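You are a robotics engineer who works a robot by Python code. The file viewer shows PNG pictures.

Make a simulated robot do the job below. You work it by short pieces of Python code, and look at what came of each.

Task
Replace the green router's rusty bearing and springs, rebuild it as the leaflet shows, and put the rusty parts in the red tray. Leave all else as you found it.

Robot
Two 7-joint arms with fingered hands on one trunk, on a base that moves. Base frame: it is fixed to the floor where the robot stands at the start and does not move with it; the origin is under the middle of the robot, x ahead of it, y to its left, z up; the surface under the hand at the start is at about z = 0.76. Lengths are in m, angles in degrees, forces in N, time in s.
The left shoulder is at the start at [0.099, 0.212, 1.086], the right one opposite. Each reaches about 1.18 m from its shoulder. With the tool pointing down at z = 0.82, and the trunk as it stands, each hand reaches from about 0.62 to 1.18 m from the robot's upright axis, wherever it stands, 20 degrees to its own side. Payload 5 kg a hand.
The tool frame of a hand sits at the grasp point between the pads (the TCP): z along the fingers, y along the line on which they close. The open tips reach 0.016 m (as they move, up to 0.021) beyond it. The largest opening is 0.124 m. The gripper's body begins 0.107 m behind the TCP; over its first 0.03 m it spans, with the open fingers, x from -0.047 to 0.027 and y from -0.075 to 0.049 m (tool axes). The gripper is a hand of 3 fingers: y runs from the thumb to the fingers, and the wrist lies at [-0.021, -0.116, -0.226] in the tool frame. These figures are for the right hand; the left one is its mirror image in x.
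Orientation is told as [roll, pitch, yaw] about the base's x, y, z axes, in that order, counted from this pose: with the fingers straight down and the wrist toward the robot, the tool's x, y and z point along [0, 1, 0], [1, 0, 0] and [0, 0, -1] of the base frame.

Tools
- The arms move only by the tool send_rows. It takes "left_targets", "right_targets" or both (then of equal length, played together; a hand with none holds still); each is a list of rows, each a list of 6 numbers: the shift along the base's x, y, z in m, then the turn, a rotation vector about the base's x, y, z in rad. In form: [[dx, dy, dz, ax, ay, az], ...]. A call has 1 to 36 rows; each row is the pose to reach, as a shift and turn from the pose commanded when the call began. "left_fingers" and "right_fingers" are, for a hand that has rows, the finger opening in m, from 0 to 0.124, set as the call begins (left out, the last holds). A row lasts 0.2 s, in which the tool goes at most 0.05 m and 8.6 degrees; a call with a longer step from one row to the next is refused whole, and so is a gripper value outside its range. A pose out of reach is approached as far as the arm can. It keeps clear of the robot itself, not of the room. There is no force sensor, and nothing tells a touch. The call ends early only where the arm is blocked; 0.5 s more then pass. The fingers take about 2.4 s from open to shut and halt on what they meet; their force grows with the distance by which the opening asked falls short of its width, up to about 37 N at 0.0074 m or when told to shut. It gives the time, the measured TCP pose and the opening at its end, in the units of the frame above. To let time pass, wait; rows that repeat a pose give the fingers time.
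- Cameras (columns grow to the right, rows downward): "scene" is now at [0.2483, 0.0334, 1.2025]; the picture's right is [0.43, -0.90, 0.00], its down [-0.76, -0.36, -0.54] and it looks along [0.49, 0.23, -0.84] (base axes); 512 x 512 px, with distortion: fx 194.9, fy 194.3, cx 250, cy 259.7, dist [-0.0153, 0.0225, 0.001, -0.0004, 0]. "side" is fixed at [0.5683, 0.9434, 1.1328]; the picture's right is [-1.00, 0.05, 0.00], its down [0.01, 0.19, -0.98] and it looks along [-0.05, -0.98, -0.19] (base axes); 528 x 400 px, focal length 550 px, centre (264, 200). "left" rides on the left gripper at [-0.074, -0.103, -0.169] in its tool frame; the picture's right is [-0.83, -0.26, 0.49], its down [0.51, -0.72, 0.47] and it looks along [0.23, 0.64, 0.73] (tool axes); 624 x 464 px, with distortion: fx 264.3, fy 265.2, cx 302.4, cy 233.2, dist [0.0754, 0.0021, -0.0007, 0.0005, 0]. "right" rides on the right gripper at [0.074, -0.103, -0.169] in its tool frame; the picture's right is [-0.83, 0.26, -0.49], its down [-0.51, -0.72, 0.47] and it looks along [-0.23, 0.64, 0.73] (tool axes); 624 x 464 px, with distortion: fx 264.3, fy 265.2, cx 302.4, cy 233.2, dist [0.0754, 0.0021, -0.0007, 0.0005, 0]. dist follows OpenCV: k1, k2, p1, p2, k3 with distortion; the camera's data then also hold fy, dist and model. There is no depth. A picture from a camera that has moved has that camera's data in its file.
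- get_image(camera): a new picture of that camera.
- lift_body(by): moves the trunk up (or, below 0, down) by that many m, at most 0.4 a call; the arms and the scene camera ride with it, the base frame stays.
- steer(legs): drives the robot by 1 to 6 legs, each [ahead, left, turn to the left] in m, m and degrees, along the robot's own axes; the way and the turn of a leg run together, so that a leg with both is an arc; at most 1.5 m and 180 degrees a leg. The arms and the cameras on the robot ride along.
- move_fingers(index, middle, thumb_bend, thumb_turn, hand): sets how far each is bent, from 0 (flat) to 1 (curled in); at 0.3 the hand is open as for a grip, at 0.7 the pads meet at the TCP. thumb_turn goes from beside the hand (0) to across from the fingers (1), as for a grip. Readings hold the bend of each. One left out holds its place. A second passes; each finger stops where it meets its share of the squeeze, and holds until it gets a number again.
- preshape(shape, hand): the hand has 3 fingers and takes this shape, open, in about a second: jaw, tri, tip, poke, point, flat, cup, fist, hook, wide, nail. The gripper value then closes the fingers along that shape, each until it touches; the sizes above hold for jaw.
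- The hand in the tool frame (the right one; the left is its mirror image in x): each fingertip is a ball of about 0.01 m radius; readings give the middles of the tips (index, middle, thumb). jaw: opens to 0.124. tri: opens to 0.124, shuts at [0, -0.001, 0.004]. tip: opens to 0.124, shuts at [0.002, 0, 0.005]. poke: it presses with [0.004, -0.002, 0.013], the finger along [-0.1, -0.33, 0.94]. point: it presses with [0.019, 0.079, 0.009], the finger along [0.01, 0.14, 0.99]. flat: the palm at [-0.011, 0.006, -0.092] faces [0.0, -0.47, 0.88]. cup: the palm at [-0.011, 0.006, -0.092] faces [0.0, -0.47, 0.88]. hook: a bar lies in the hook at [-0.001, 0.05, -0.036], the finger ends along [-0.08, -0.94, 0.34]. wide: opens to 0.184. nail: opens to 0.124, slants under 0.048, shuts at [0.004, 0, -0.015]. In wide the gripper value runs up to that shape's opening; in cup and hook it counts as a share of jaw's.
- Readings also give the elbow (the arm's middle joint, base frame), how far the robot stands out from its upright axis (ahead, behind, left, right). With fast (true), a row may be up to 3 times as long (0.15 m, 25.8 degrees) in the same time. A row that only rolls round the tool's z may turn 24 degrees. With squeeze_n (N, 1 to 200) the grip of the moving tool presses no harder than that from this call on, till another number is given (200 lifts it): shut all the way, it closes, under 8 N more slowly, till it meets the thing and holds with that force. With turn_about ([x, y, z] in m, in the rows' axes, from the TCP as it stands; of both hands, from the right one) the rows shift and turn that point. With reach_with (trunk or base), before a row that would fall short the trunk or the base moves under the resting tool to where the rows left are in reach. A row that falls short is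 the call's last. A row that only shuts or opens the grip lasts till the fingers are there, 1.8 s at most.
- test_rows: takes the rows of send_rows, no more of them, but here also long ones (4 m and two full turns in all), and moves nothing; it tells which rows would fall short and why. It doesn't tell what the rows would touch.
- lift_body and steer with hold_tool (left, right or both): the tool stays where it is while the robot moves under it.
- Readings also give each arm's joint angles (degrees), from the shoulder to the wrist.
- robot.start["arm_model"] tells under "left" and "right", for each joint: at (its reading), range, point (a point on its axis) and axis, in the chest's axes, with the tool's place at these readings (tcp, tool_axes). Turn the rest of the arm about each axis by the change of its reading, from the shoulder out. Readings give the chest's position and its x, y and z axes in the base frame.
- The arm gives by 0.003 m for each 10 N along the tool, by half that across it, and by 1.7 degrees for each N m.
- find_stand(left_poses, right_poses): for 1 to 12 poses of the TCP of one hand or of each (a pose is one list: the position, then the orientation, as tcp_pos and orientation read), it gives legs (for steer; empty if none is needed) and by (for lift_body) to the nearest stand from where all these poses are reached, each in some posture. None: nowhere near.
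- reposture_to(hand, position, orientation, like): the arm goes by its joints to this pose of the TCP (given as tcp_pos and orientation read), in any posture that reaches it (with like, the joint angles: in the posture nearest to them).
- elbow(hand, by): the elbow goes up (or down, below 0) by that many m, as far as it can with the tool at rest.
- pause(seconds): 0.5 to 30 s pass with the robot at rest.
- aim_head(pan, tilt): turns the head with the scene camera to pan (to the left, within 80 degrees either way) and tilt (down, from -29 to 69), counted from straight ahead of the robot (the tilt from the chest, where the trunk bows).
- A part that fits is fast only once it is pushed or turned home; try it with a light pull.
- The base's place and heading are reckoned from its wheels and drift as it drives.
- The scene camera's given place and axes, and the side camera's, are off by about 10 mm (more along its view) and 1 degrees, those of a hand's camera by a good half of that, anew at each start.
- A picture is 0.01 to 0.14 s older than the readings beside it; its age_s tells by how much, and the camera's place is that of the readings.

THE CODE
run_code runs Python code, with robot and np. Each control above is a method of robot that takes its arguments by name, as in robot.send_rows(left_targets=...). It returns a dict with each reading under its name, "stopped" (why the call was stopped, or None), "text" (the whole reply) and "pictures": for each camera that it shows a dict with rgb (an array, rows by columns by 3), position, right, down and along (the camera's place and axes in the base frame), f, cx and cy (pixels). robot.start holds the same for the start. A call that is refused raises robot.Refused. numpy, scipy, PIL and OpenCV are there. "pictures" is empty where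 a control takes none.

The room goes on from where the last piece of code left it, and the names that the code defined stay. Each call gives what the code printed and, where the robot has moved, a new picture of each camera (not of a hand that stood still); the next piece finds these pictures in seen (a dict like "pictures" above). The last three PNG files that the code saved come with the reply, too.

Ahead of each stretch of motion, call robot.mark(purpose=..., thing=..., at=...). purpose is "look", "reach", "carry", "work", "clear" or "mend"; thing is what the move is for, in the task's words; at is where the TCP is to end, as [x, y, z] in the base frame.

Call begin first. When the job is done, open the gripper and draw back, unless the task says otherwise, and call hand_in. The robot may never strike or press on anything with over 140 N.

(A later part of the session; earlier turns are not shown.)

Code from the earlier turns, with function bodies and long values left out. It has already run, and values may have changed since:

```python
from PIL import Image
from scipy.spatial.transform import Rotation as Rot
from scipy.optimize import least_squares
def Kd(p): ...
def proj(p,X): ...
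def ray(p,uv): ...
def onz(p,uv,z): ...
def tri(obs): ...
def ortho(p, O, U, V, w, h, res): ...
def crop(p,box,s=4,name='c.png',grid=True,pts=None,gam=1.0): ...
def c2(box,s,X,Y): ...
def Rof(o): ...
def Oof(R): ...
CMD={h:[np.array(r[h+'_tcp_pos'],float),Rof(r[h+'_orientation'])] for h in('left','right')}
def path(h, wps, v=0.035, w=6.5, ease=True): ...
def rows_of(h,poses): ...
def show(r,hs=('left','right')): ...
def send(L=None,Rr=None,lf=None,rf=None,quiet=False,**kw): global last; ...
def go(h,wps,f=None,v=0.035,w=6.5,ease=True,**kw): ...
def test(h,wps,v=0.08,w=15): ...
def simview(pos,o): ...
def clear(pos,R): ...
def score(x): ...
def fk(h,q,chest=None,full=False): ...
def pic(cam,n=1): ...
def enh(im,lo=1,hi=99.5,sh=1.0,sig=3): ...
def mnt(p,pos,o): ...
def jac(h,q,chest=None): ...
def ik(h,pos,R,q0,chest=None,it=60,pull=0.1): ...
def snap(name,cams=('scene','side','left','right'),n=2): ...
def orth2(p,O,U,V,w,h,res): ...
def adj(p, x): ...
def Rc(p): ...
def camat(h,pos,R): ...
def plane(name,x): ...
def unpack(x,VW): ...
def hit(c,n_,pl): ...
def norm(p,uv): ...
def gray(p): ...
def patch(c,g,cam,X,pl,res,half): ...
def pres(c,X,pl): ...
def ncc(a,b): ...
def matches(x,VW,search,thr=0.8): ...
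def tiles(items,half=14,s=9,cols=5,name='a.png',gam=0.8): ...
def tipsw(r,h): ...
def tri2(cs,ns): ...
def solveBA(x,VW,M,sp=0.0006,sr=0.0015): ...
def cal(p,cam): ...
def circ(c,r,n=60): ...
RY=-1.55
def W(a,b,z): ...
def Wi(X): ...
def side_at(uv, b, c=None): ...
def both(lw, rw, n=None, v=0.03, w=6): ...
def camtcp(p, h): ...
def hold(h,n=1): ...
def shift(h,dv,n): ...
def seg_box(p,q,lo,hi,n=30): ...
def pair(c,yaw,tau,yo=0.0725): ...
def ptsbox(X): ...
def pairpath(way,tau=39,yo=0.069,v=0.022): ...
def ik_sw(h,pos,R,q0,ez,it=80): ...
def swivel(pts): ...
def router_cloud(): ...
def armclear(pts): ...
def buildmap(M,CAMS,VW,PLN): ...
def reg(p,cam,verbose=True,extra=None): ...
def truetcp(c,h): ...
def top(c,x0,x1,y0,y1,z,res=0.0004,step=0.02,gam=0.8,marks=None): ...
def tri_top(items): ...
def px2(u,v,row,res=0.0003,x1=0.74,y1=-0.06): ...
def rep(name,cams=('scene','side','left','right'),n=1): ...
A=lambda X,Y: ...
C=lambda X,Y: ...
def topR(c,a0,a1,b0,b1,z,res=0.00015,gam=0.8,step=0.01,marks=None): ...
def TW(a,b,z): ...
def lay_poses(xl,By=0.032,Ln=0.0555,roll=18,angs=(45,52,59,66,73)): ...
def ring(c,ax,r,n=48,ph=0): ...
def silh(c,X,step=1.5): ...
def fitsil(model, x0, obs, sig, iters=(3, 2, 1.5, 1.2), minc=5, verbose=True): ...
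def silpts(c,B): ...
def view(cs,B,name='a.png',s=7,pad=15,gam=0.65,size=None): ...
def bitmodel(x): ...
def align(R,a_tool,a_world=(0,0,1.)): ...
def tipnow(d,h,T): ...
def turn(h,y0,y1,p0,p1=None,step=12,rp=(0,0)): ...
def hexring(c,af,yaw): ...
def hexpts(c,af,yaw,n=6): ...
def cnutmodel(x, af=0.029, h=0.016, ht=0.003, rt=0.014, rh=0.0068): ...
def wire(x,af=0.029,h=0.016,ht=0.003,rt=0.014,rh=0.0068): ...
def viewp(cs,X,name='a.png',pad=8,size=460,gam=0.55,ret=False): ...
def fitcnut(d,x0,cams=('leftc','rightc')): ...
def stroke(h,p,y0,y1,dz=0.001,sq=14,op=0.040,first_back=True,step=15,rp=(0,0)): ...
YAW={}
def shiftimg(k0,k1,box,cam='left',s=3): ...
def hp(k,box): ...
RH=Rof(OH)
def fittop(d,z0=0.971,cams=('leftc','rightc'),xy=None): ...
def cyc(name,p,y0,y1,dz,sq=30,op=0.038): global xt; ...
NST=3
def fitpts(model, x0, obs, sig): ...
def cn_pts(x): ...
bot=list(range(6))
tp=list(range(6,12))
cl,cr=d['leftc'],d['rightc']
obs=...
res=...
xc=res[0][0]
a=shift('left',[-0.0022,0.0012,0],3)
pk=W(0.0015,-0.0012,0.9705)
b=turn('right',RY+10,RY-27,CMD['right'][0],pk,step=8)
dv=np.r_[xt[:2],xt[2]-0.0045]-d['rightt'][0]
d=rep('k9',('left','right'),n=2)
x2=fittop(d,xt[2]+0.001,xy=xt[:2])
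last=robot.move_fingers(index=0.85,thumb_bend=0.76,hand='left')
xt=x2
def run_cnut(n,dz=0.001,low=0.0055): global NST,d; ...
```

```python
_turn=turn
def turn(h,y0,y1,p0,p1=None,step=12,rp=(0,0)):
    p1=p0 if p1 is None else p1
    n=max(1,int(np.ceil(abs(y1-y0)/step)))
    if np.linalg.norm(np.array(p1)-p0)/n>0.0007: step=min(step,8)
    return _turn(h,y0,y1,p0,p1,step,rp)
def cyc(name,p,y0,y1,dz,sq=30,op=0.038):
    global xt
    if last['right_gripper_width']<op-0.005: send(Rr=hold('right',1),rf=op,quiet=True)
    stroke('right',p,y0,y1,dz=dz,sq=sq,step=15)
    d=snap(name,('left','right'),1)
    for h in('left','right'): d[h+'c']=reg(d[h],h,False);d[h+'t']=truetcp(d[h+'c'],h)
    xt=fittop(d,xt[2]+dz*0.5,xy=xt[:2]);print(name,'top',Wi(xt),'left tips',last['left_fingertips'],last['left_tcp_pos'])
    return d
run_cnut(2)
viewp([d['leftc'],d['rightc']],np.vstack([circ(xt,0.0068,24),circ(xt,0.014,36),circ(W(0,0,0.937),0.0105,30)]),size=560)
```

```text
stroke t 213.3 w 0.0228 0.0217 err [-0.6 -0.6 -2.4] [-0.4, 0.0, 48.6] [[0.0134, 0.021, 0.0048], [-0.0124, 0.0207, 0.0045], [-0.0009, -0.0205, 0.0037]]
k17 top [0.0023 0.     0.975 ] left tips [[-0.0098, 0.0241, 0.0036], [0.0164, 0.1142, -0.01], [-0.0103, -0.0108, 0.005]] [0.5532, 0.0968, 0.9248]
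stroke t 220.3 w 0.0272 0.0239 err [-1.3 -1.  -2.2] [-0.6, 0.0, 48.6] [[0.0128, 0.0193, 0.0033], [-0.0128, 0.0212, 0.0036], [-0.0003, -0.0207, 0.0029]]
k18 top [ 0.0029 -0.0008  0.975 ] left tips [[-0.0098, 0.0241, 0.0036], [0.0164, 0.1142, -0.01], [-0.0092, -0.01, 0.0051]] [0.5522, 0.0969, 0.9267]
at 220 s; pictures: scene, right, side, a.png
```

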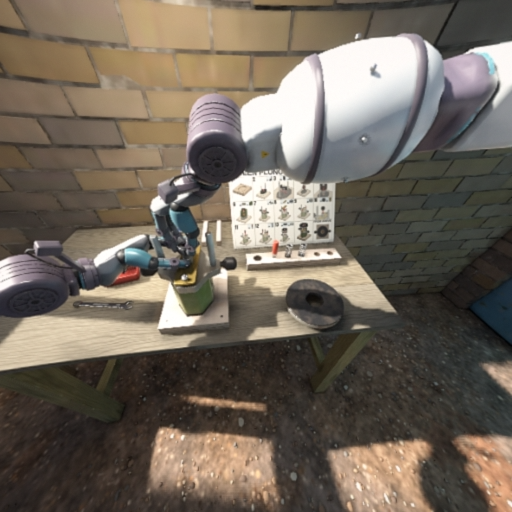

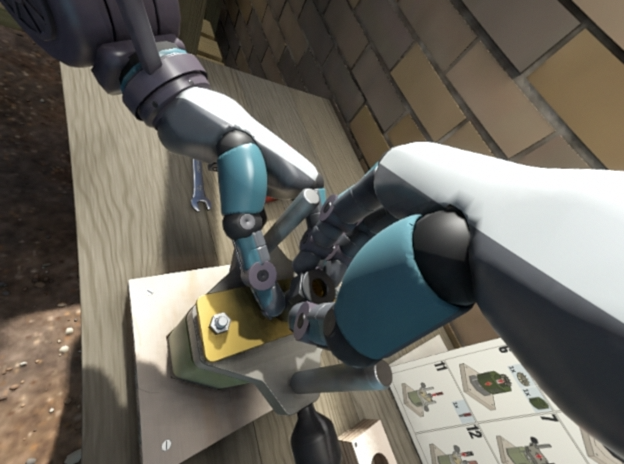

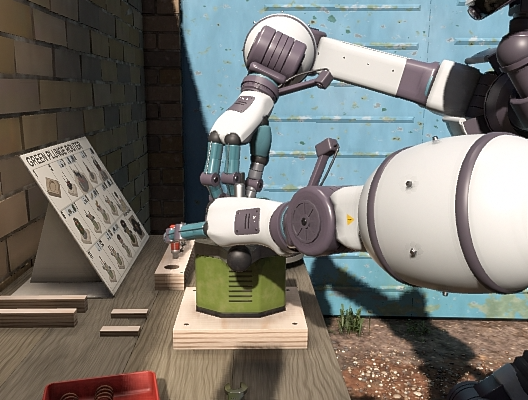

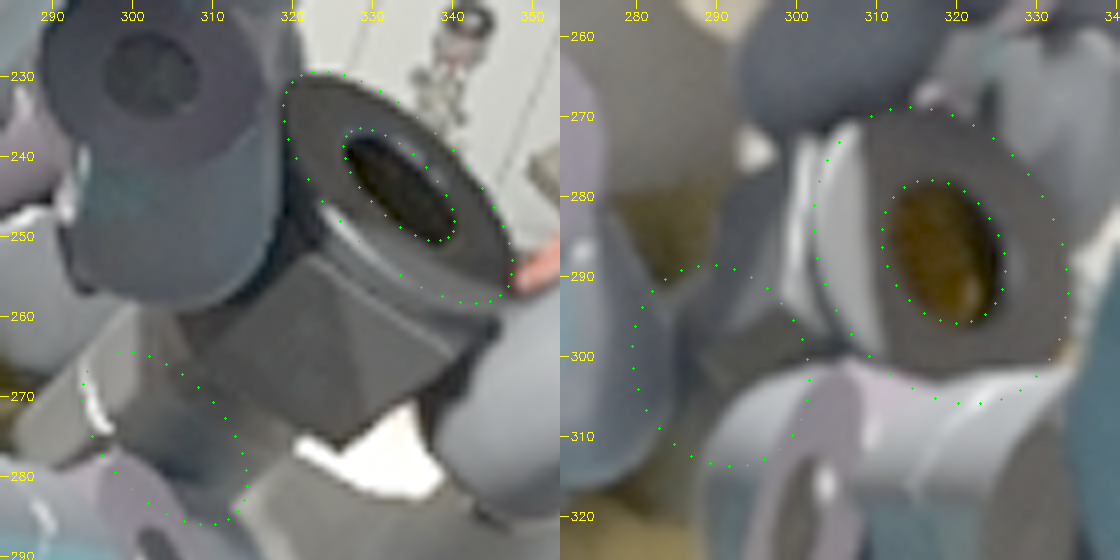

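```python
def qstroke(h,p,y0,y1,dz,sq,op,step=18,back=True,rp=(0,0),nopen=2):
    S=(lambda ps,f=None,**k:send(L=ps,lf=f,quiet=True,**k)) if h=='left' else (lambda ps,f=None,**k:send(Rr=ps,rf=f,quiet=True,**k))
    cur=YAW[h];p0=CMD[h][0].copy();R0_=CMD[h][1]
    if back:
        pre=[(p0+(p-p0)*(i+1)/nopen+[0,0,1e-4*(i==0)],R0_) for i in range(nopen)]
        S(pre+turn(h,cur,y0,p,p,step=22,rp=rp),op)
    S(hold(h,1),0.0,squeeze_n=sq);w0=last[h+'_gripper_width']
    S(turn(h,y0,y1,p,p+[0,0,dz],step=step,rp=rp));YAW[h]=y1
    print('t',last['clock'],'w',w0,last[h+'_gripper_width'],'err',((np.array(last[h+'_tcp_pos'])-CMD[h][0])*1e3).round(1),end=' ')
def meas_top(name,dz=0):
    global xt,d
    d=snap(name,('left','right'),1)
    for h in('left','right'): d[h+'c']=reg(d[h],h,False);d[h+'t']=truetcp(d[h+'c'],h)
    xt=fittop(d,xt[2]+dz,xy=xt[:2]);print(name,'top',Wi(xt))
def run_cnut(n,dz=0.002,low=0.0055):
    global NST
    for i in range(n):
        z0=xt[2];qstroke('right',W(0.0025,-0.0005,z0-low),RY-40,RY+50,dz,25,0.038);NST+=1
        meas_top('k%d'%(NST+10),0.0007)
        if xt[2]-z0>0.0016: print('jump');break
run_cnut(5)
viewp([d['leftc'],d['rightc']],np.vstack([circ(xt,0.0068,24),circ(xt,0.014,36),circ(W(0,0,0.937),0.0105,30)]),size=560)
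print(last['left_fingertips'])
```

```text
t 225.9 w 0.0263 0.0246 err [-0.1 -1.6 -0.9] k20 top [ 0.0026 -0.0008  0.9757]
t 231.3 w 0.0239 0.0225 err [-1.9  0.1 -2.8] k21 top [ 0.0037 -0.0014  0.9756]
t 237.3 w 0.0247 0.0187 err [-0.3 -1.  -0.3] k22 top [0.0033 0.0012 0.9764]
t 243.1 w 0.0247 0.0201 err [-2.4 -1.5 -0.2] k23 top [ 0.0038 -0.0013  0.9781]
jump
[[-0.0098, 0.0241, 0.0036], [0.0164, 0.1142, -0.01], [-0.0092, -0.01, 0.0051]]
at 243 s; pictures: scene, right, side, a.png
```

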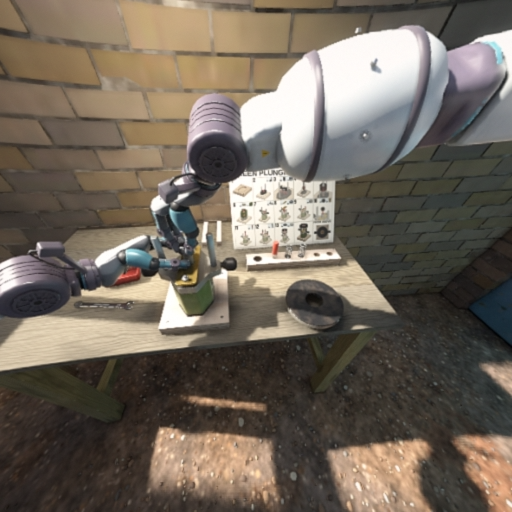

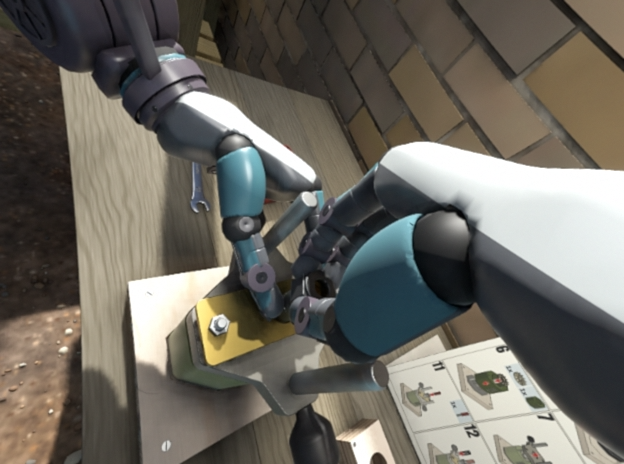

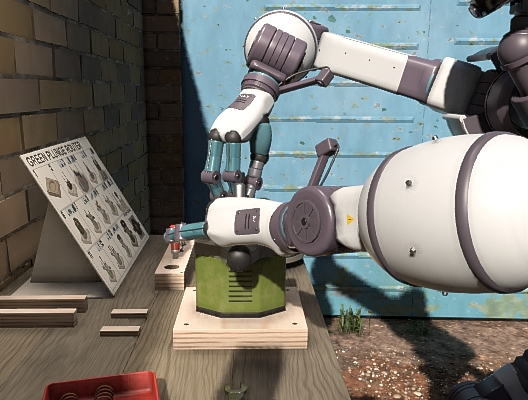

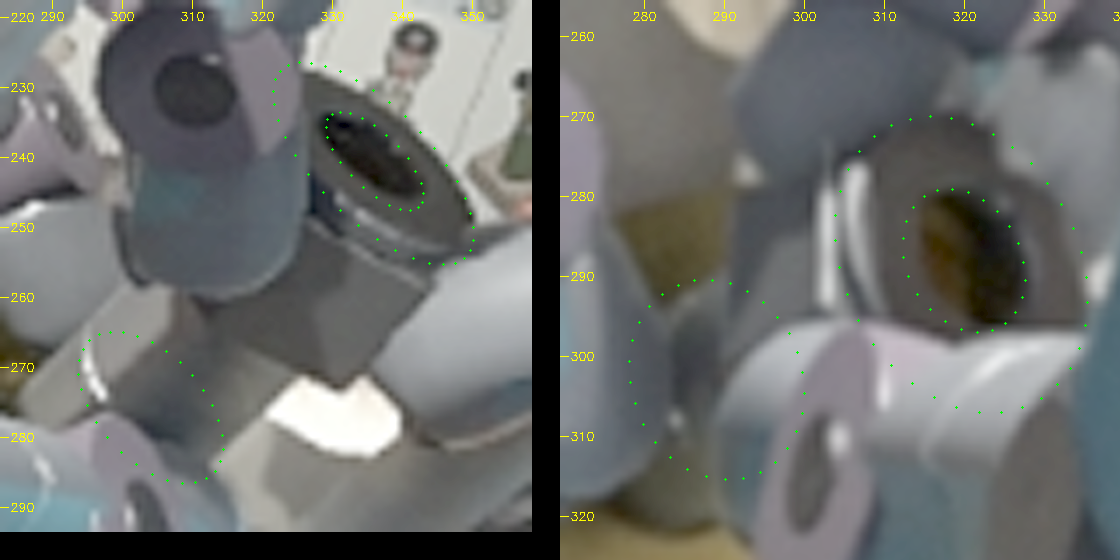

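```python
send(Rr=shift('right',[0,0,-0.002],2),rf=0.042,quiet=True)
r=send(Rr=turn('right',RY+50,RY+12,CMD['right'][0],W(0.0025,-0.0005,0.9705),step=15));YAW['right']=RY+12
meas_top('k30',-0.001);d=rep('k30',('left','right'),n=3)
a=viewp([d['leftc'],d['rightc']],np.vstack([circ(xt,0.0068,24),circ(xt,0.014,36),circ(W(0,0,0.937),0.0105,30)]),size=660,ret=True)
b=np.hstack([topR(d[h+'c'],-0.033,0.033,-0.033,0.033,xt[2]-0.003,res=0.0001,gam=0.55)[:660,:660] for h in('left','right')])
Image.fromarray(np.vstack([a,b])).save('a.png')
```

```text
t 245.3 stopped None
right [0.5581, 0.0863, 0.9719] [0.0, -0.1, 10.5] w 0.0422 err mm [-0.1  1.9  1.4] deg [ 0.  -0.1  0. ] 
   tips [[0.0123, 0.0294, 0.0049], [-0.0116, 0.0313, 0.0048], [0.0002, -0.0322, 0.0034]] q [147.7, 25.9, -103.1, 120.8, -111.5, 74.1, -90.1]
k30 top [ 0.0024 -0.0021  0.9765]
left true tcp [0.5518 0.0955 0.9262] router [-0.0041  0.0104  0.9262] dev mm [0.5 1.8 1.5] deg [-0.2  0.2  0. ]
right true tcp [0.5573 0.0865 0.9717] router [0.0015 0.0016 0.9717] dev mm [-0.9  2.1  1.2] deg [ 0.  -0.1  0. ]
at 245 s; pictures: scene, right, side, a.png
```

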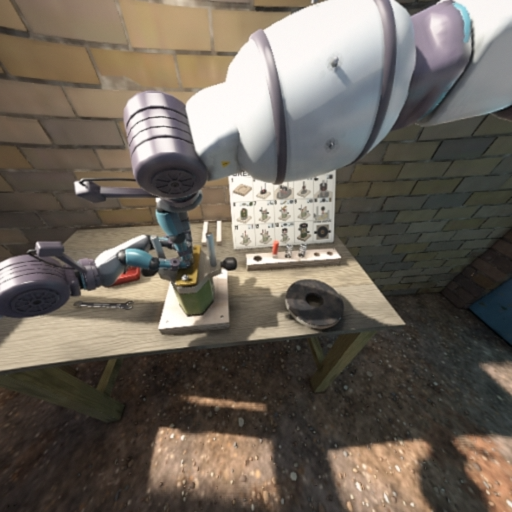

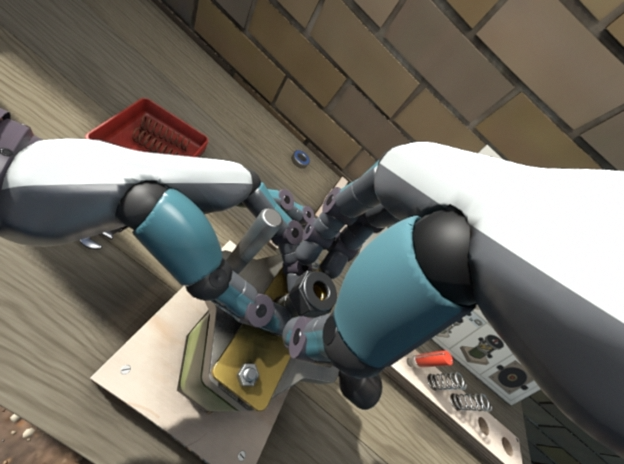

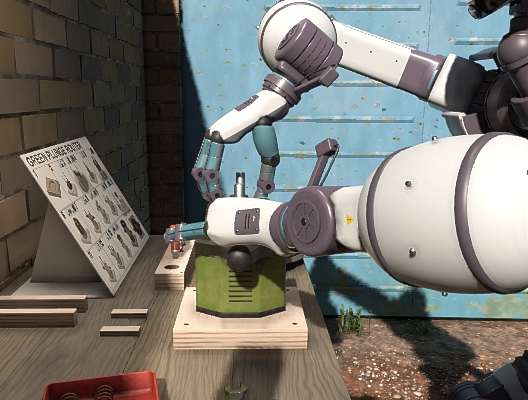

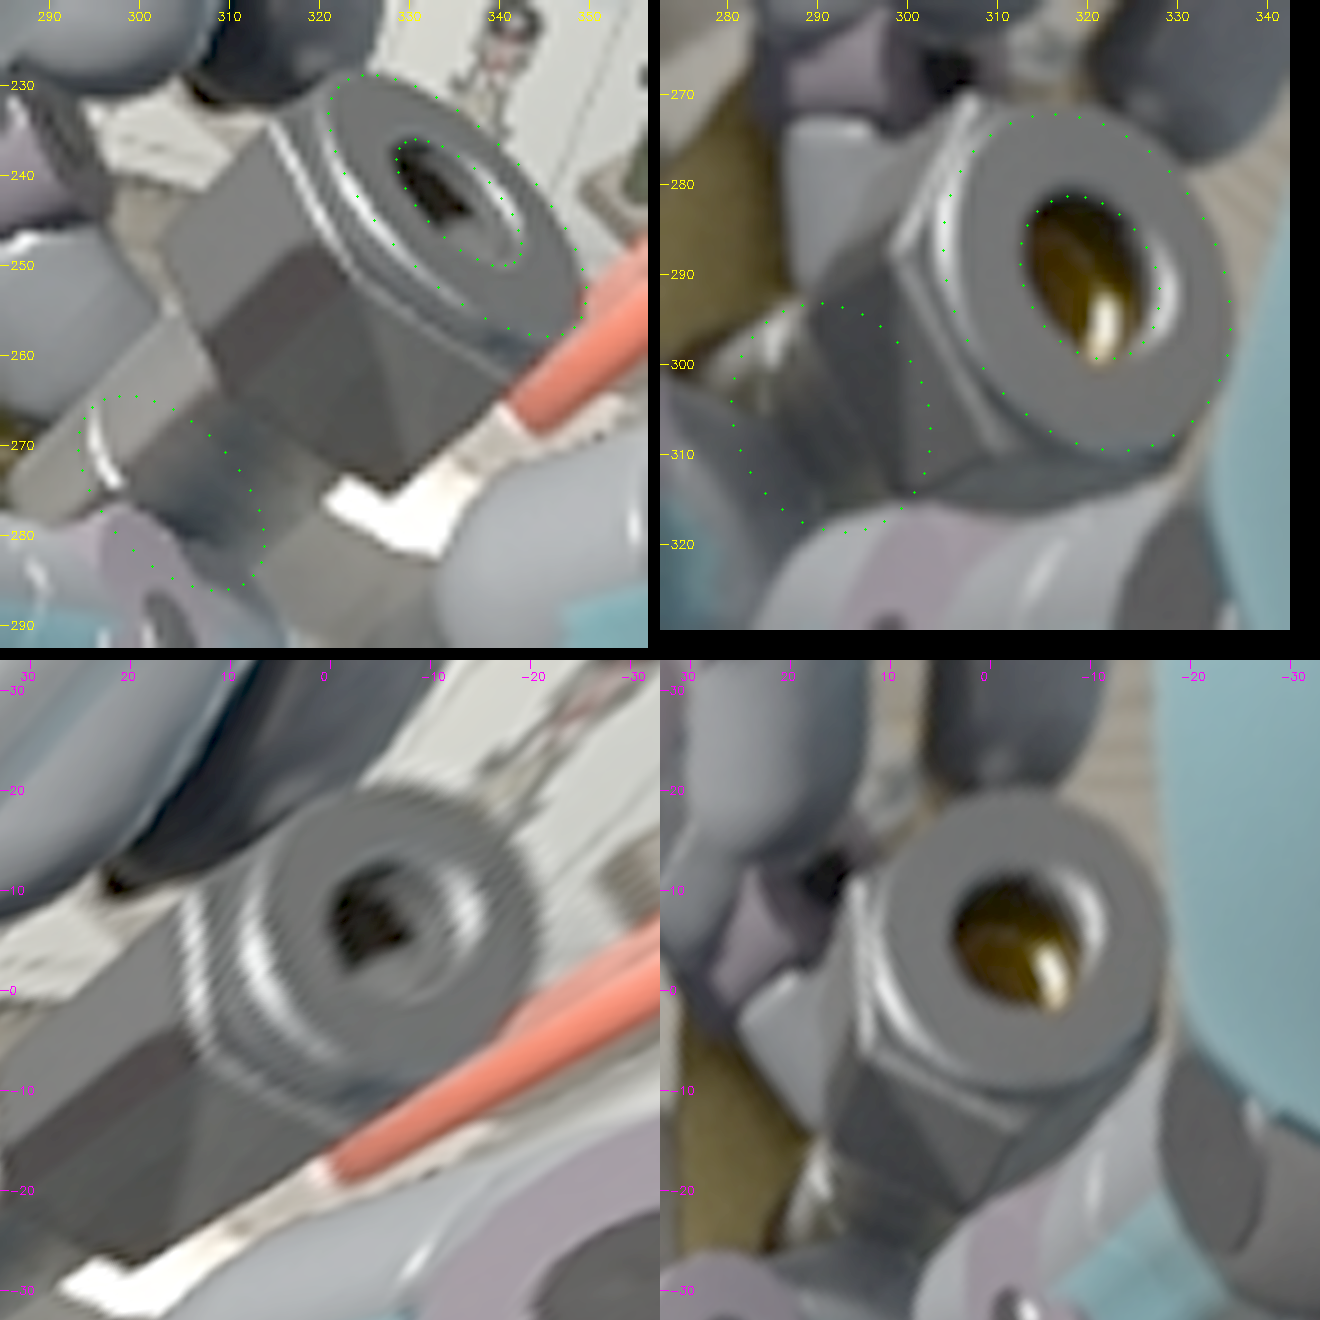

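```python
pk=W(0.0024,-0.0021,0.969)+[0.0007,-0.001,0]
r=send(Rr=turn('right',RY+12,RY+33,CMD['right'][0],pk,step=8),quiet=True);YAW['right']=RY+33
r=send(Rr=hold('right',1),rf=0.0,squeeze_n=14)
r=send(Rr=hold('right',2)+shift('right',[0,0,0.004],3))
meas_top('k31',0.002);d=rep('k31',('left','right'),n=2)
viewp([d['leftc'],d['rightc']],np.vstack([circ(xt,0.0068,24),circ(xt,0.014,36),circ(W(0,0,0.937),0.0105,30)]),size=560)
```

```text
t 248.0 stopped None
right [0.5586, 0.0823, 0.968] [-0.2, 0.1, 31.3] w 0.0265 err mm [-0.1  0.5 -1. ] deg [-0.2 -0.  -0.1] 
   tips [[0.0115, 0.0224, 0.0052], [-0.0116, 0.022, 0.0053], [0.0013, -0.0226, 0.0034]] q [145.2, 30.8, -103.1, 120.5, -109.9, 60.9, -113.0]
t 249.4 stopped None
right [0.5578, 0.0809, 0.9707] [-0.1, 0.2, 31.3] w 0.0242 err mm [-0.9 -0.9 -2.3] deg [-0.2  0.1 -0.1] 
   tips [[0.0115, 0.0224, 0.0052], [-0.0116, 0.022, 0.0053], [0.0, -0.0231, 0.0042]] q [145.4, 30.9, -102.9, 120.4, -109.4, 61.1, -113.4]
k31 top [ 0.0029 -0.0021  0.9801]
left true tcp [0.5519 0.0955 0.9264] router [-0.0041  0.0103  0.9264] dev mm [0.5 1.7 1.6] deg [-0.2  0.2  0. ]
right true tcp [0.5587 0.0818 0.9721] router [ 0.0031 -0.0031  0.9721] dev mm [-0.  -0.  -0.9] deg [-0.2  0.  -0.1]
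at 249 s; pictures: scene, right, side, a.png
```

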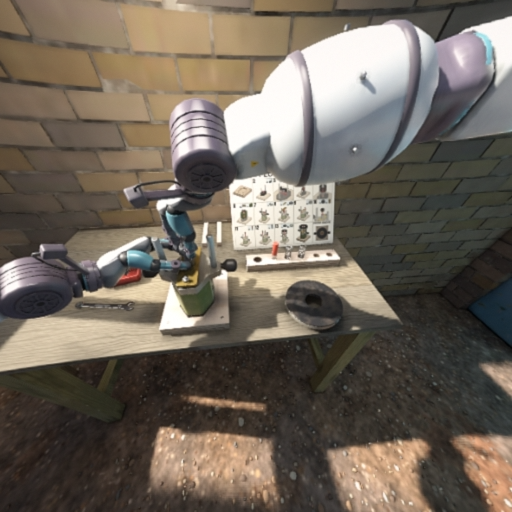

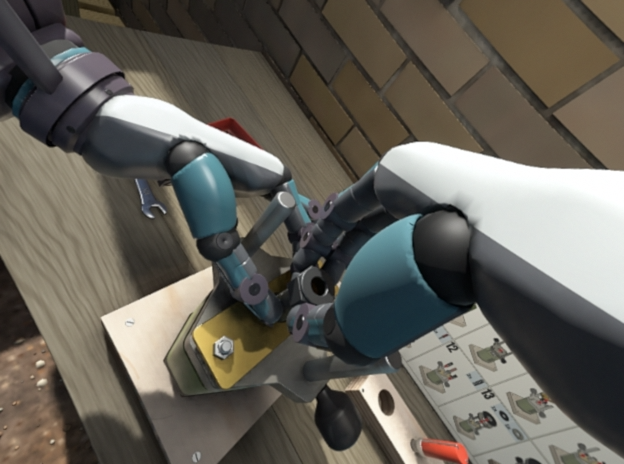

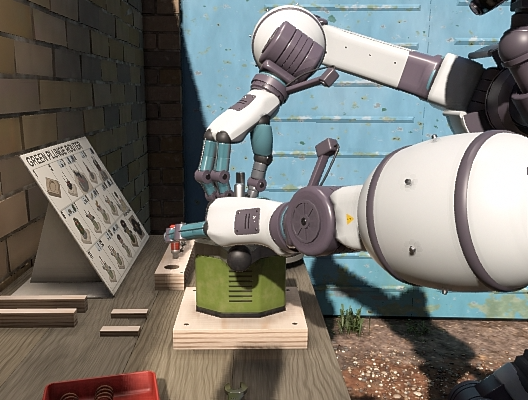

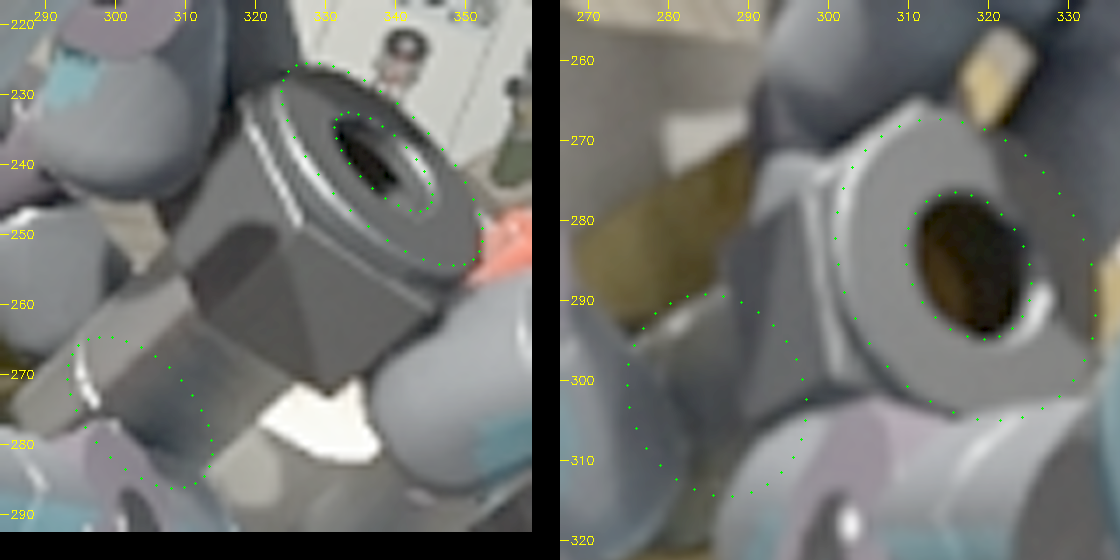

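```python
robot.mark(purpose='carry',thing='collet nut',at=[0.60,-0.10,0.775])
r=send(Rr=shift('right',[0,0,0.012],4)+[(CMD['right'][0]+[0,0,z],CMD['right'][1]) for z in(0.018,0.026,0.034)])
meas_top('k32',0.034);d=rep('k32',n=2)
crop(d['left'],(270,180,400,310),8,'a.png',gam=0.55);crop(d['right'],(250,250,360,350),8,'b.png',gam=0.55);
```

```text
t 251.1 stopped None
right [0.5582, 0.0818, 1.0076] [0.0, 0.2, 31.3] w 0.0189 err mm [-0.5 -0.   0.6] deg [-0.1  0.2 -0.1] 
   tips [[0.0111, 0.02, 0.0057], [-0.0121, 0.0161, 0.0041], [0.0006, -0.0173, 0.0027]] q [147.4, 31.2, -100.6, 119.5, -105.2, 62.5, -115.7]
k32 top [0.0004 0.0022 1.0146]
left true tcp [0.552  0.0956 0.9263] router [-0.004   0.0104  0.9263] dev mm [0.6 1.8 1.6] deg [-0.2  0.1  0. ]
right true tcp [0.5584 0.0815 1.0067] router [ 0.0028 -0.0034  1.0067] dev mm [-0.3 -0.3 -0.3] deg [-0.2 -0.  -0.2]
at 251 s; pictures: scene, right, side, a.png, b.png
```

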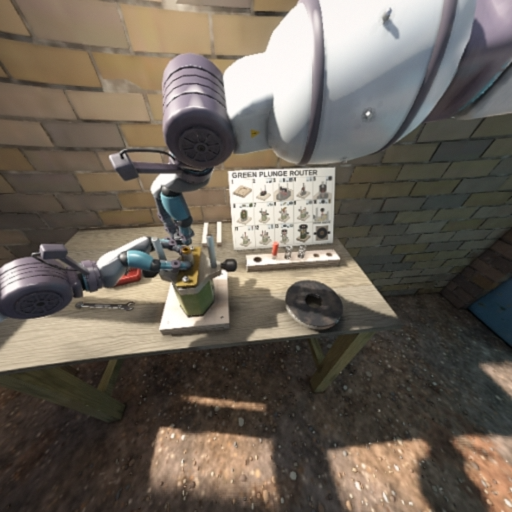

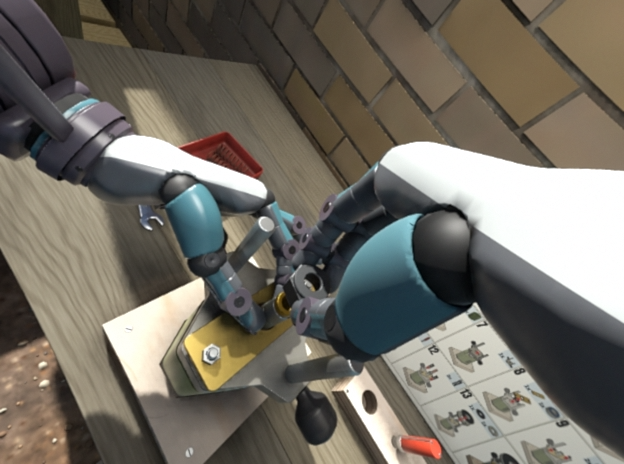

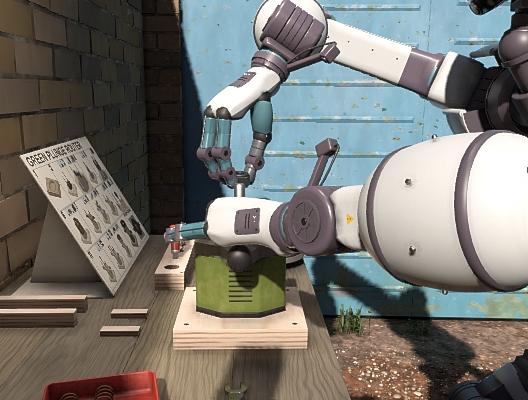

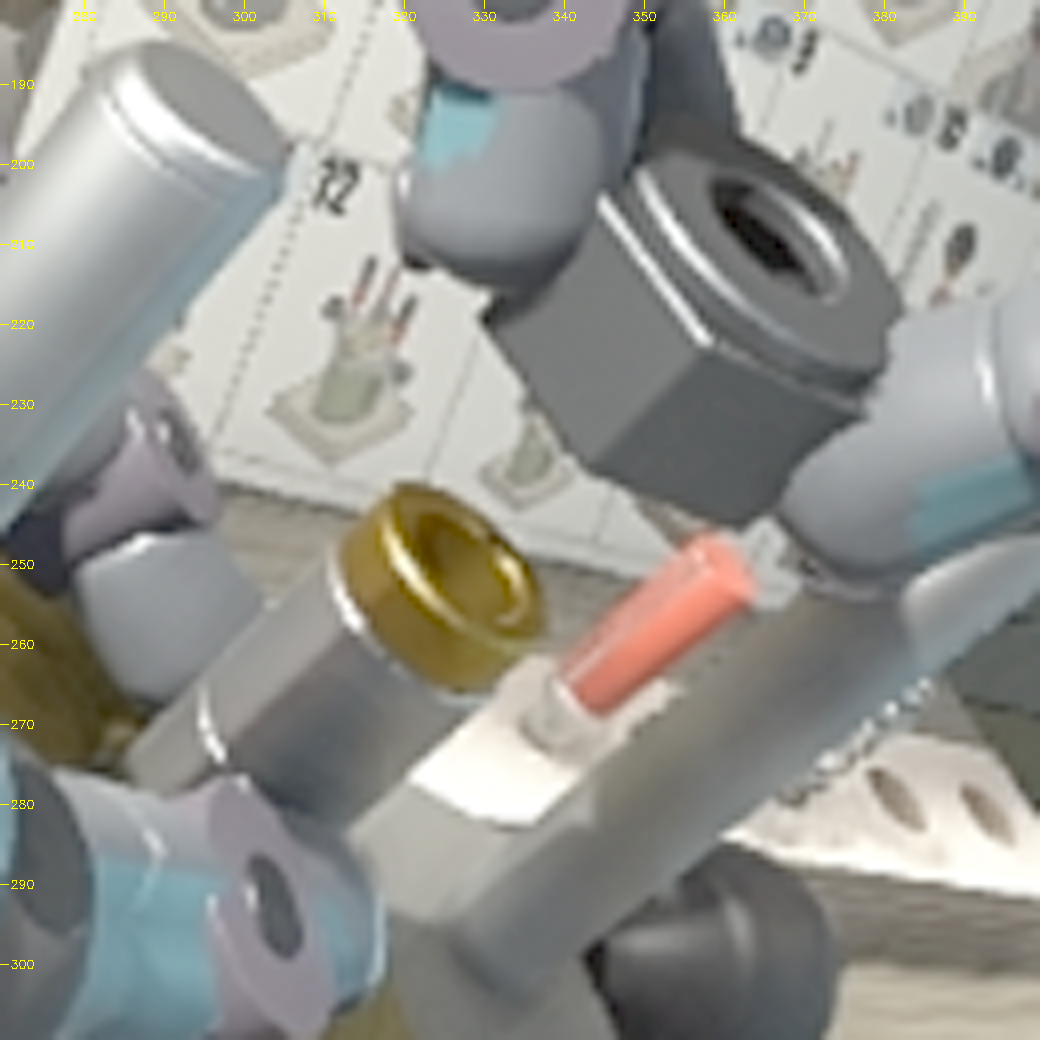

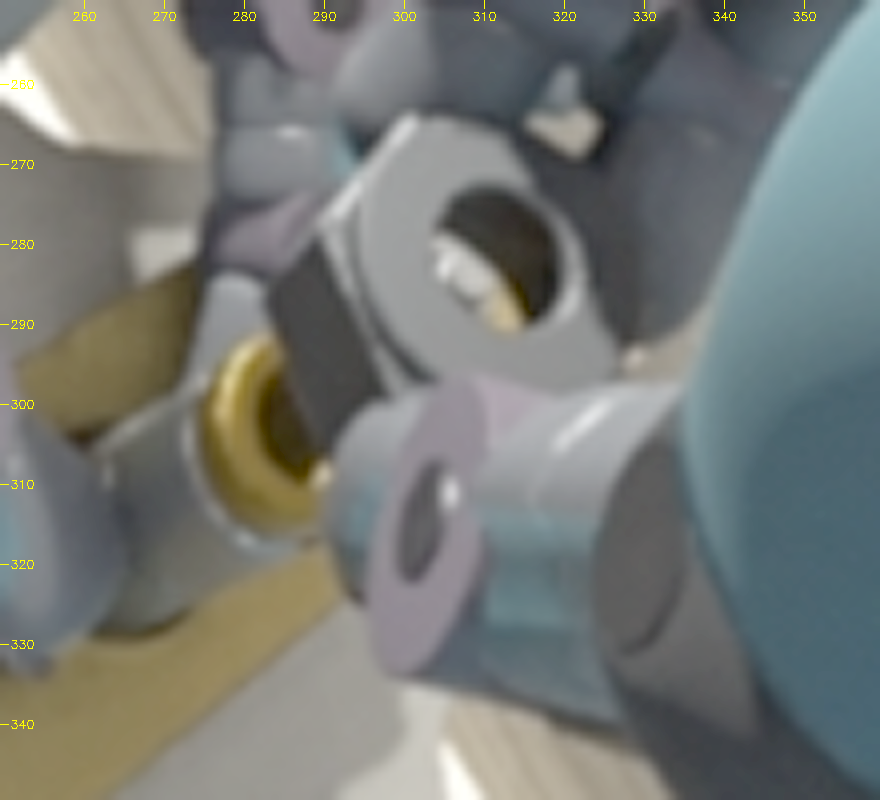

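```python
cl,cr=d['leftc'],d['rightc']
obs=[(cl,(329.8,219.5),bot),(cl,(343.5,238),bot),(cl,(361.5,245),bot),(cl,(344,204),tp),(cl,(358,222.5),tp),(cl,(377,231),tp),(cl,(367,209.3),[12]),(cr,(312.7,282),[12]),(cr,(289.7,277.5),tp),(cr,(300.7,264.5),tp),(cr,(283,287),bot)]
res=sorted([fitpts(cn_pts,np.r_[xt-[0,0,0.019],0,0,y_],obs,np.array([.005]*3+[.2,.2,30])) for y_ in(0,15,30,45)],key=lambda t:t[1])
xc=res[0][0];print(Wi(xc[:3]),np.degrees(xc[3:5]),xc[5]-RY,res[0][2].round(1))
p,R=d['rightt'];CNb=R.T@(xc[:3]-p);CNa=R.T@Rot.from_rotvec([xc[3],xc[4],0]).apply([0,0,1]);print(CNb,CNa)
Ct,e=tri([(cl,(328,250.3)),(cr,(287.5,302.5))]);print('collet top',Wi(Ct),e)
viewp([cl,cr],np.vstack([wire(xc),circ(Ct,0.0095,30),circ(Ct-[0,0,0.008],0.010,30)]),size=660)
```

```text
[ 0.0036 -0.0006  0.9934] [-7.0351 -3.4385] 15.961746710777115 [ 0.  -0.4 -0.6  0.   0.5  0.4 -0.3 -0.7  0.1  0.2  0.8  0.1 -1.  -0.2 -0.3  0.   0.1  1.2  0.7 -0.5 -0.5  0.2]
[0.002  0.0022 0.0133] [ 0.1329  0.011  -0.9911]
collet top [ 0.0024 -0.0017  0.9678] [array([-0. , -0.2]), array([-0.1,  0.2])]
at 251 s; pictures: a.png
```

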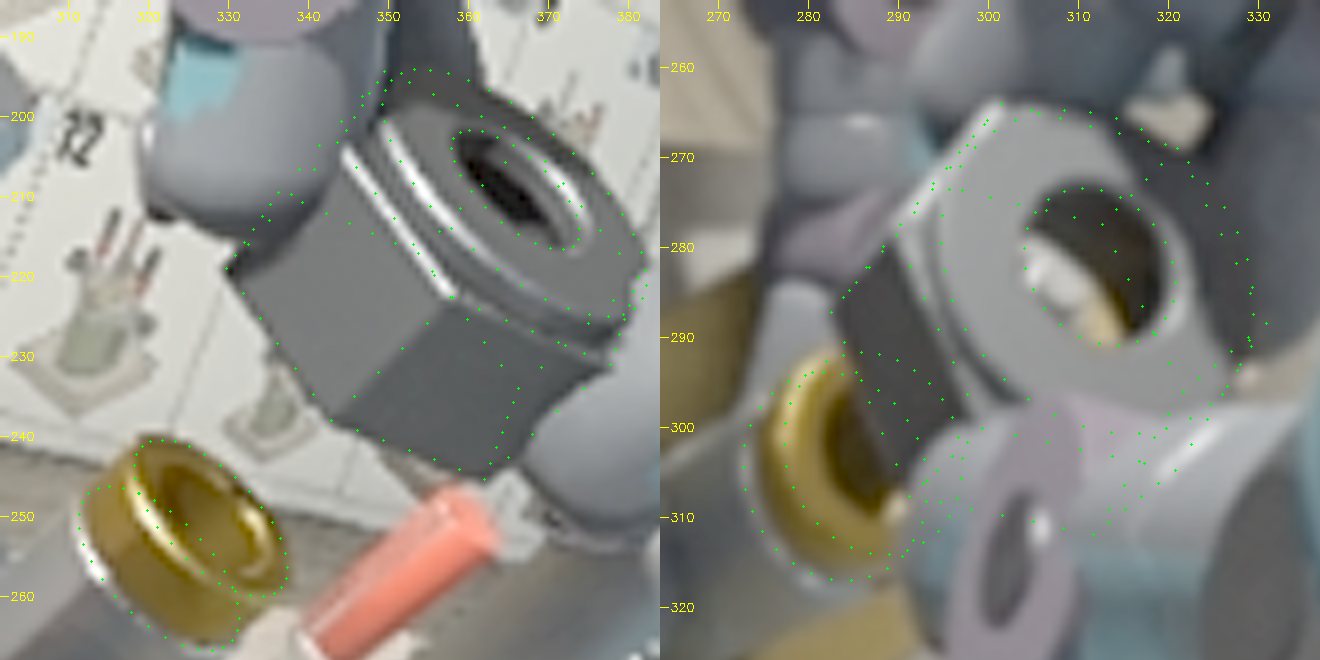

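```python
last=robot.move_fingers(index=0.54,thumb_bend=0.54,hand='left');print(last['left_fingertips'])
CNP=np.array([0.585,-0.395,0.7604])
Rn=align(Rof([0,0,0]),CNa*0.5+np.array([0,0,-0.5]))
tg=CNP+[0,0,0.0035]-Rn@CNb;print(tg,Oof(Rn))
b=path('right',[(CMD['right'][0]+[0,0,0.04],None),([0.565,-0.06,1.06],[0,0,15]),([0.58,-0.30,0.93],Rn),(tg+[0,0,0.05],Rn),(tg+[0,0,0.008],Rn,0.02)],v=0.04)
a=path('left',[(CMD['left'][0]-0.10*RH[:,2],None,0.02),(W(0.0,0.21,1.03),[-45,0,RY]),(W(0.02,0.19,1.07),[-20,0,-10])],v=0.03)
r=send(a,b)
d=rep('n0')
```

```text
[[-0.0084, 0.0337, 0.004], [0.0164, 0.1142, -0.01], [-0.0052, -0.0357, 0.0029]]
[ 0.5827 -0.3979  0.777 ] [ 3.8178 -0.3159 -0.0105]
t 257.3 stopped None
left [0.582, 0.2763, 1.0705] [-20.2, 0.2, -10.1] w 0.0618 err mm [1.2 1.9 0.5] deg [-0.2  0.2 -0.1] 
   tips [[-0.0084, 0.0337, 0.004], [0.016, 0.1143, -0.0085], [0.0025, -0.0411, 0.0047]] q [131.3, 75.1, -77.6, 118.0, 93.6, -65.2, 42.2]
right [0.58, -0.3963, 0.785] [3.6, -0.2, 0.0] w 0.018 err mm [-2.7  1.6 -0. ] deg [-0.2  0.1  0. ] 
   tips [[0.0117, 0.0192, 0.0044], [-0.0121, 0.0137, 0.0041], [0.0014, -0.0171, 0.0025]] q [128.3, 80.8, -109.3, 120.1, -125.4, 47.9, -125.2]
left true tcp [0.5825 0.274  1.0705] router [0.0217 0.1897 1.0705] dev mm [ 1.7 -0.4  0.5] deg [-0.2  0.3 -0. ]
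right true tcp [ 0.5808 -0.3963  0.7855] router [ 0.0381 -0.4805  0.7855] dev mm [-1.9  1.6  0.4] deg [-0.2  0.1  0.1]
at 257 s; pictures: scene, right, left, side
```

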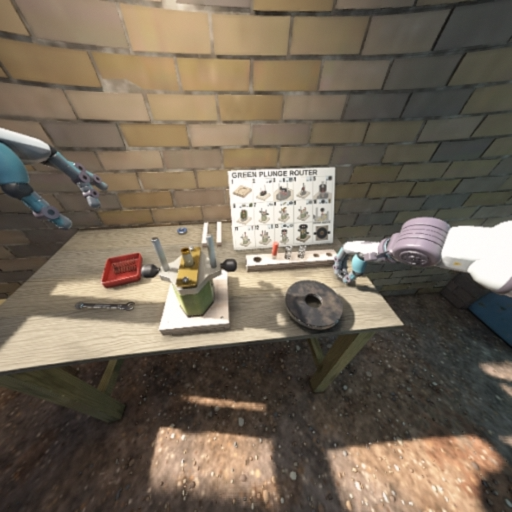

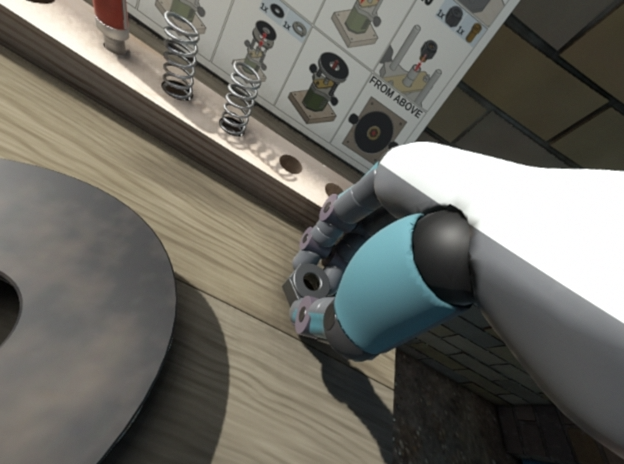

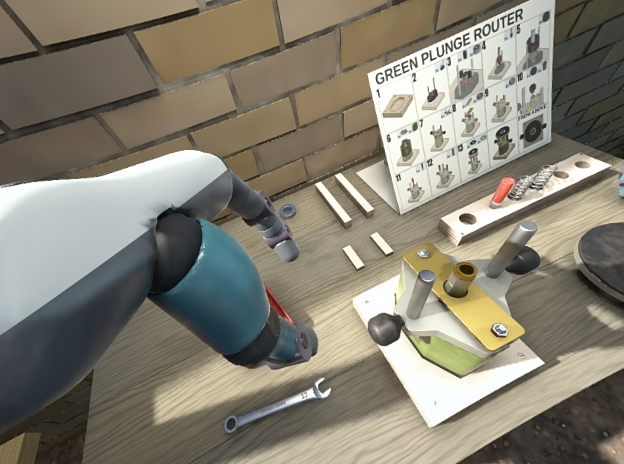

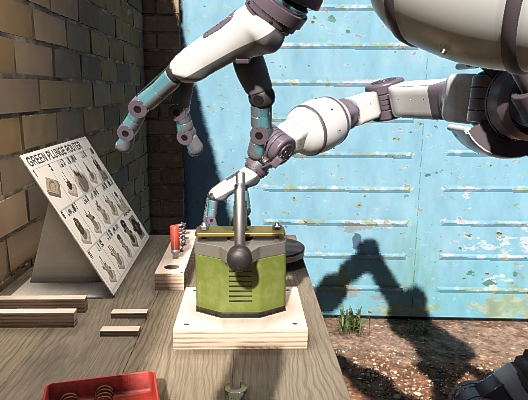

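```python
d=snap('n1',n=1)
Image.fromarray(d['scene']['rgb']).resize((1024,1024),Image.BICUBIC).save('a.png')
Image.fromarray(np.hstack([d['left']['rgb'],d['right']['rgb']])).save('b.png')
Image.fromarray(d['side']['rgb']).resize((1056,800),Image.BICUBIC).save('c.png')
```

```text
at 257 s; pictures: a.png, b.png, c.png
```

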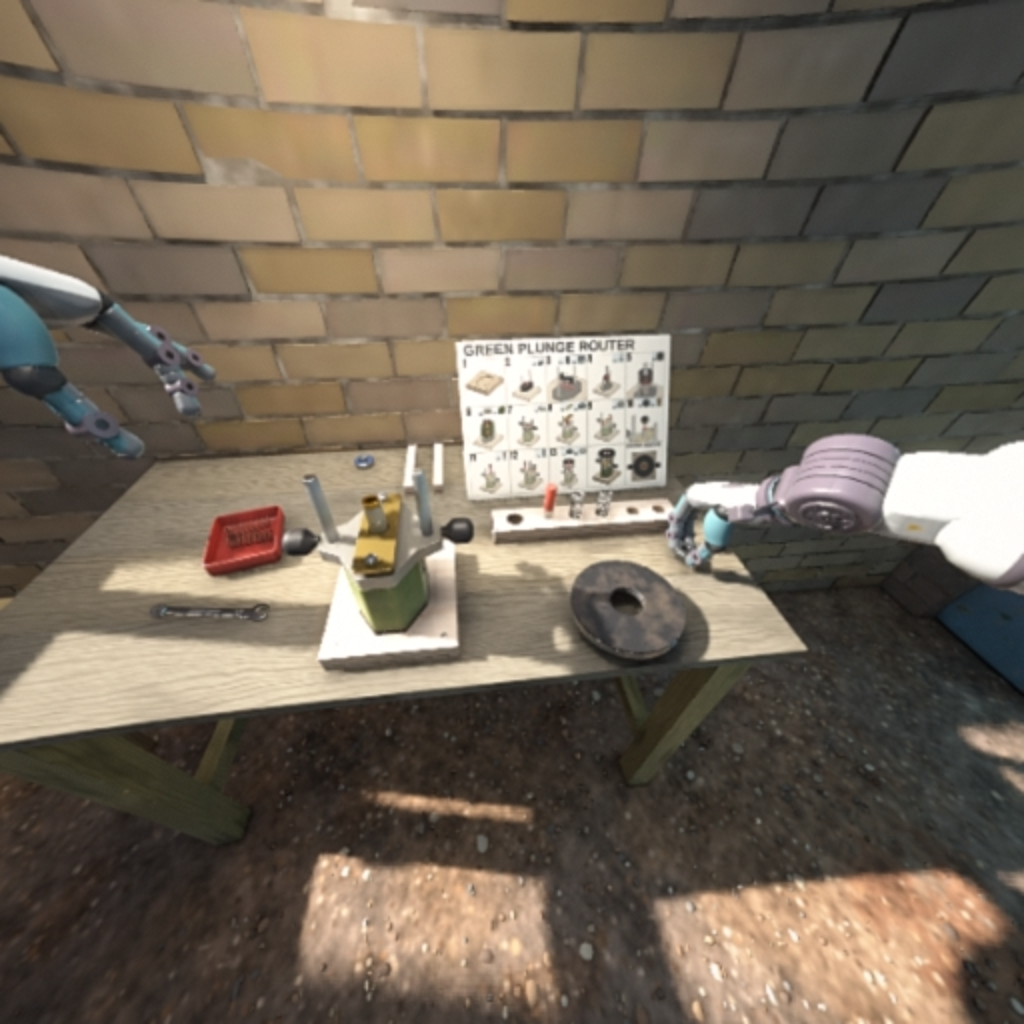

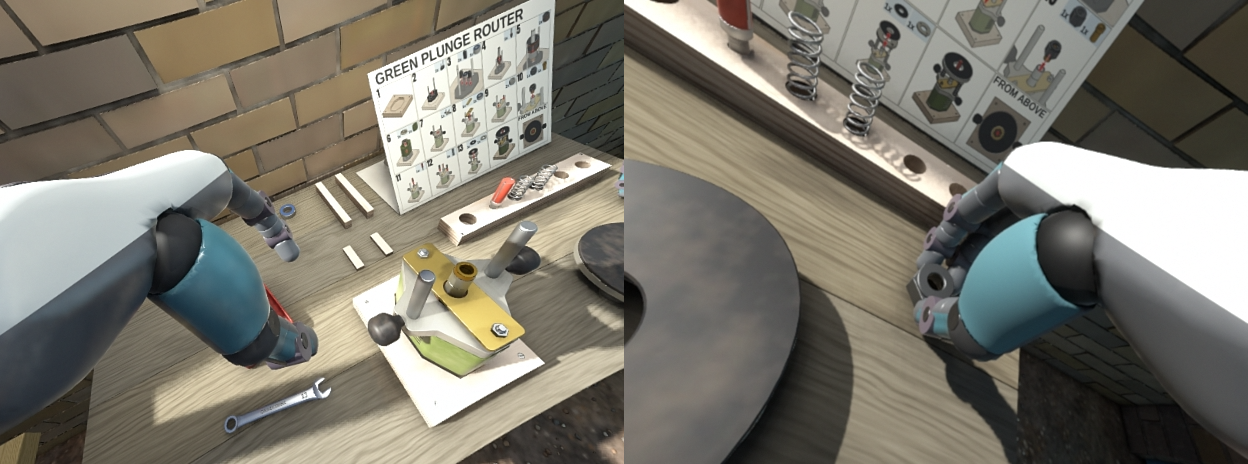

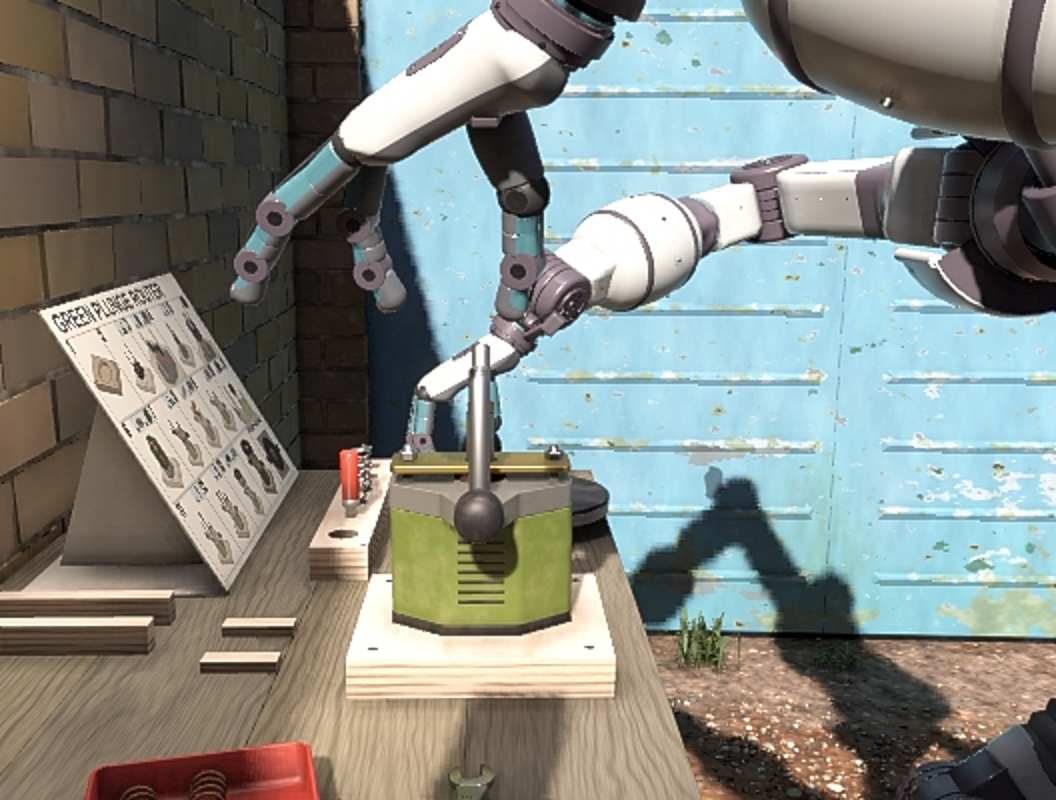

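```python
robot.mark(purpose='carry',thing='collet nut',at=[float(v) for v in tg])
R=CMD['right'][1];p0=CMD['right'][0].copy()
send(Rr=[(p0+(tg-p0)*s,R) for s in(0.4,0.75,1.0)])
robot.mark(purpose='clear',thing='collet nut',at=[0.5827,-0.3979,0.83])
send(Rr=hold('right',3),rf=0.046)
CNREL=[CMD['right'][0].copy(),R.copy(),dict(last)]
send(Rr=[(tg+[0,0,z],R) for z in(0.006,0.018,0.034,0.05)])
d=rep('n2',('right','scene'))
crop(d['right'],(220,180,420,400),4,'a.png')
```

```text
t 258.3 stopped None
right [0.5827, -0.3973, 0.7779] [3.6, -0.2, 0.0] w 0.018 err mm [-0.   0.6  0.9] deg [-0.2  0.1  0. ] 
   tips [[0.0117, 0.0192, 0.0044], [-0.0121, 0.0137, 0.0041], [0.0014, -0.0171, 0.0025]] q [127.5, 80.6, -109.4, 119.7, -126.2, 47.3, -124.7]
t 260.3 stopped None
right [0.5828, -0.3973, 0.7778] [3.6, -0.2, 0.0] w 0.045 err mm [0.1 0.6 0.8] deg [-0.2  0.1  0. ] 
   tips [[0.0117, 0.0329, 0.0048], [-0.0119, 0.0331, 0.0053], [-0.0004, -0.0339, 0.0041]] q [127.5, 80.6, -109.4, 119.7, -126.2, 47.2, -124.7]
t 261.6 stopped None
right [0.5811, -0.3975, 0.8254] [3.6, -0.2, 0.0] w 0.045 err mm [-1.6  0.4 -1.6] deg [-0.2  0.1  0. ] 
   tips [[0.0117, 0.0329, 0.0048], [-0.0119, 0.0331, 0.0053], [-0.0004, -0.0339, 0.0041]] q [130.0, 81.9, -105.7, 121.0, -120.6, 51.7, -128.6]
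right true tcp [ 0.5813 -0.3968  0.8267] router [ 0.0386 -0.4809  0.8267] dev mm [-1.4  1.1 -0.3] deg [-0.2  0.1  0.1]
at 262 s; pictures: scene, right, side, a.png
```

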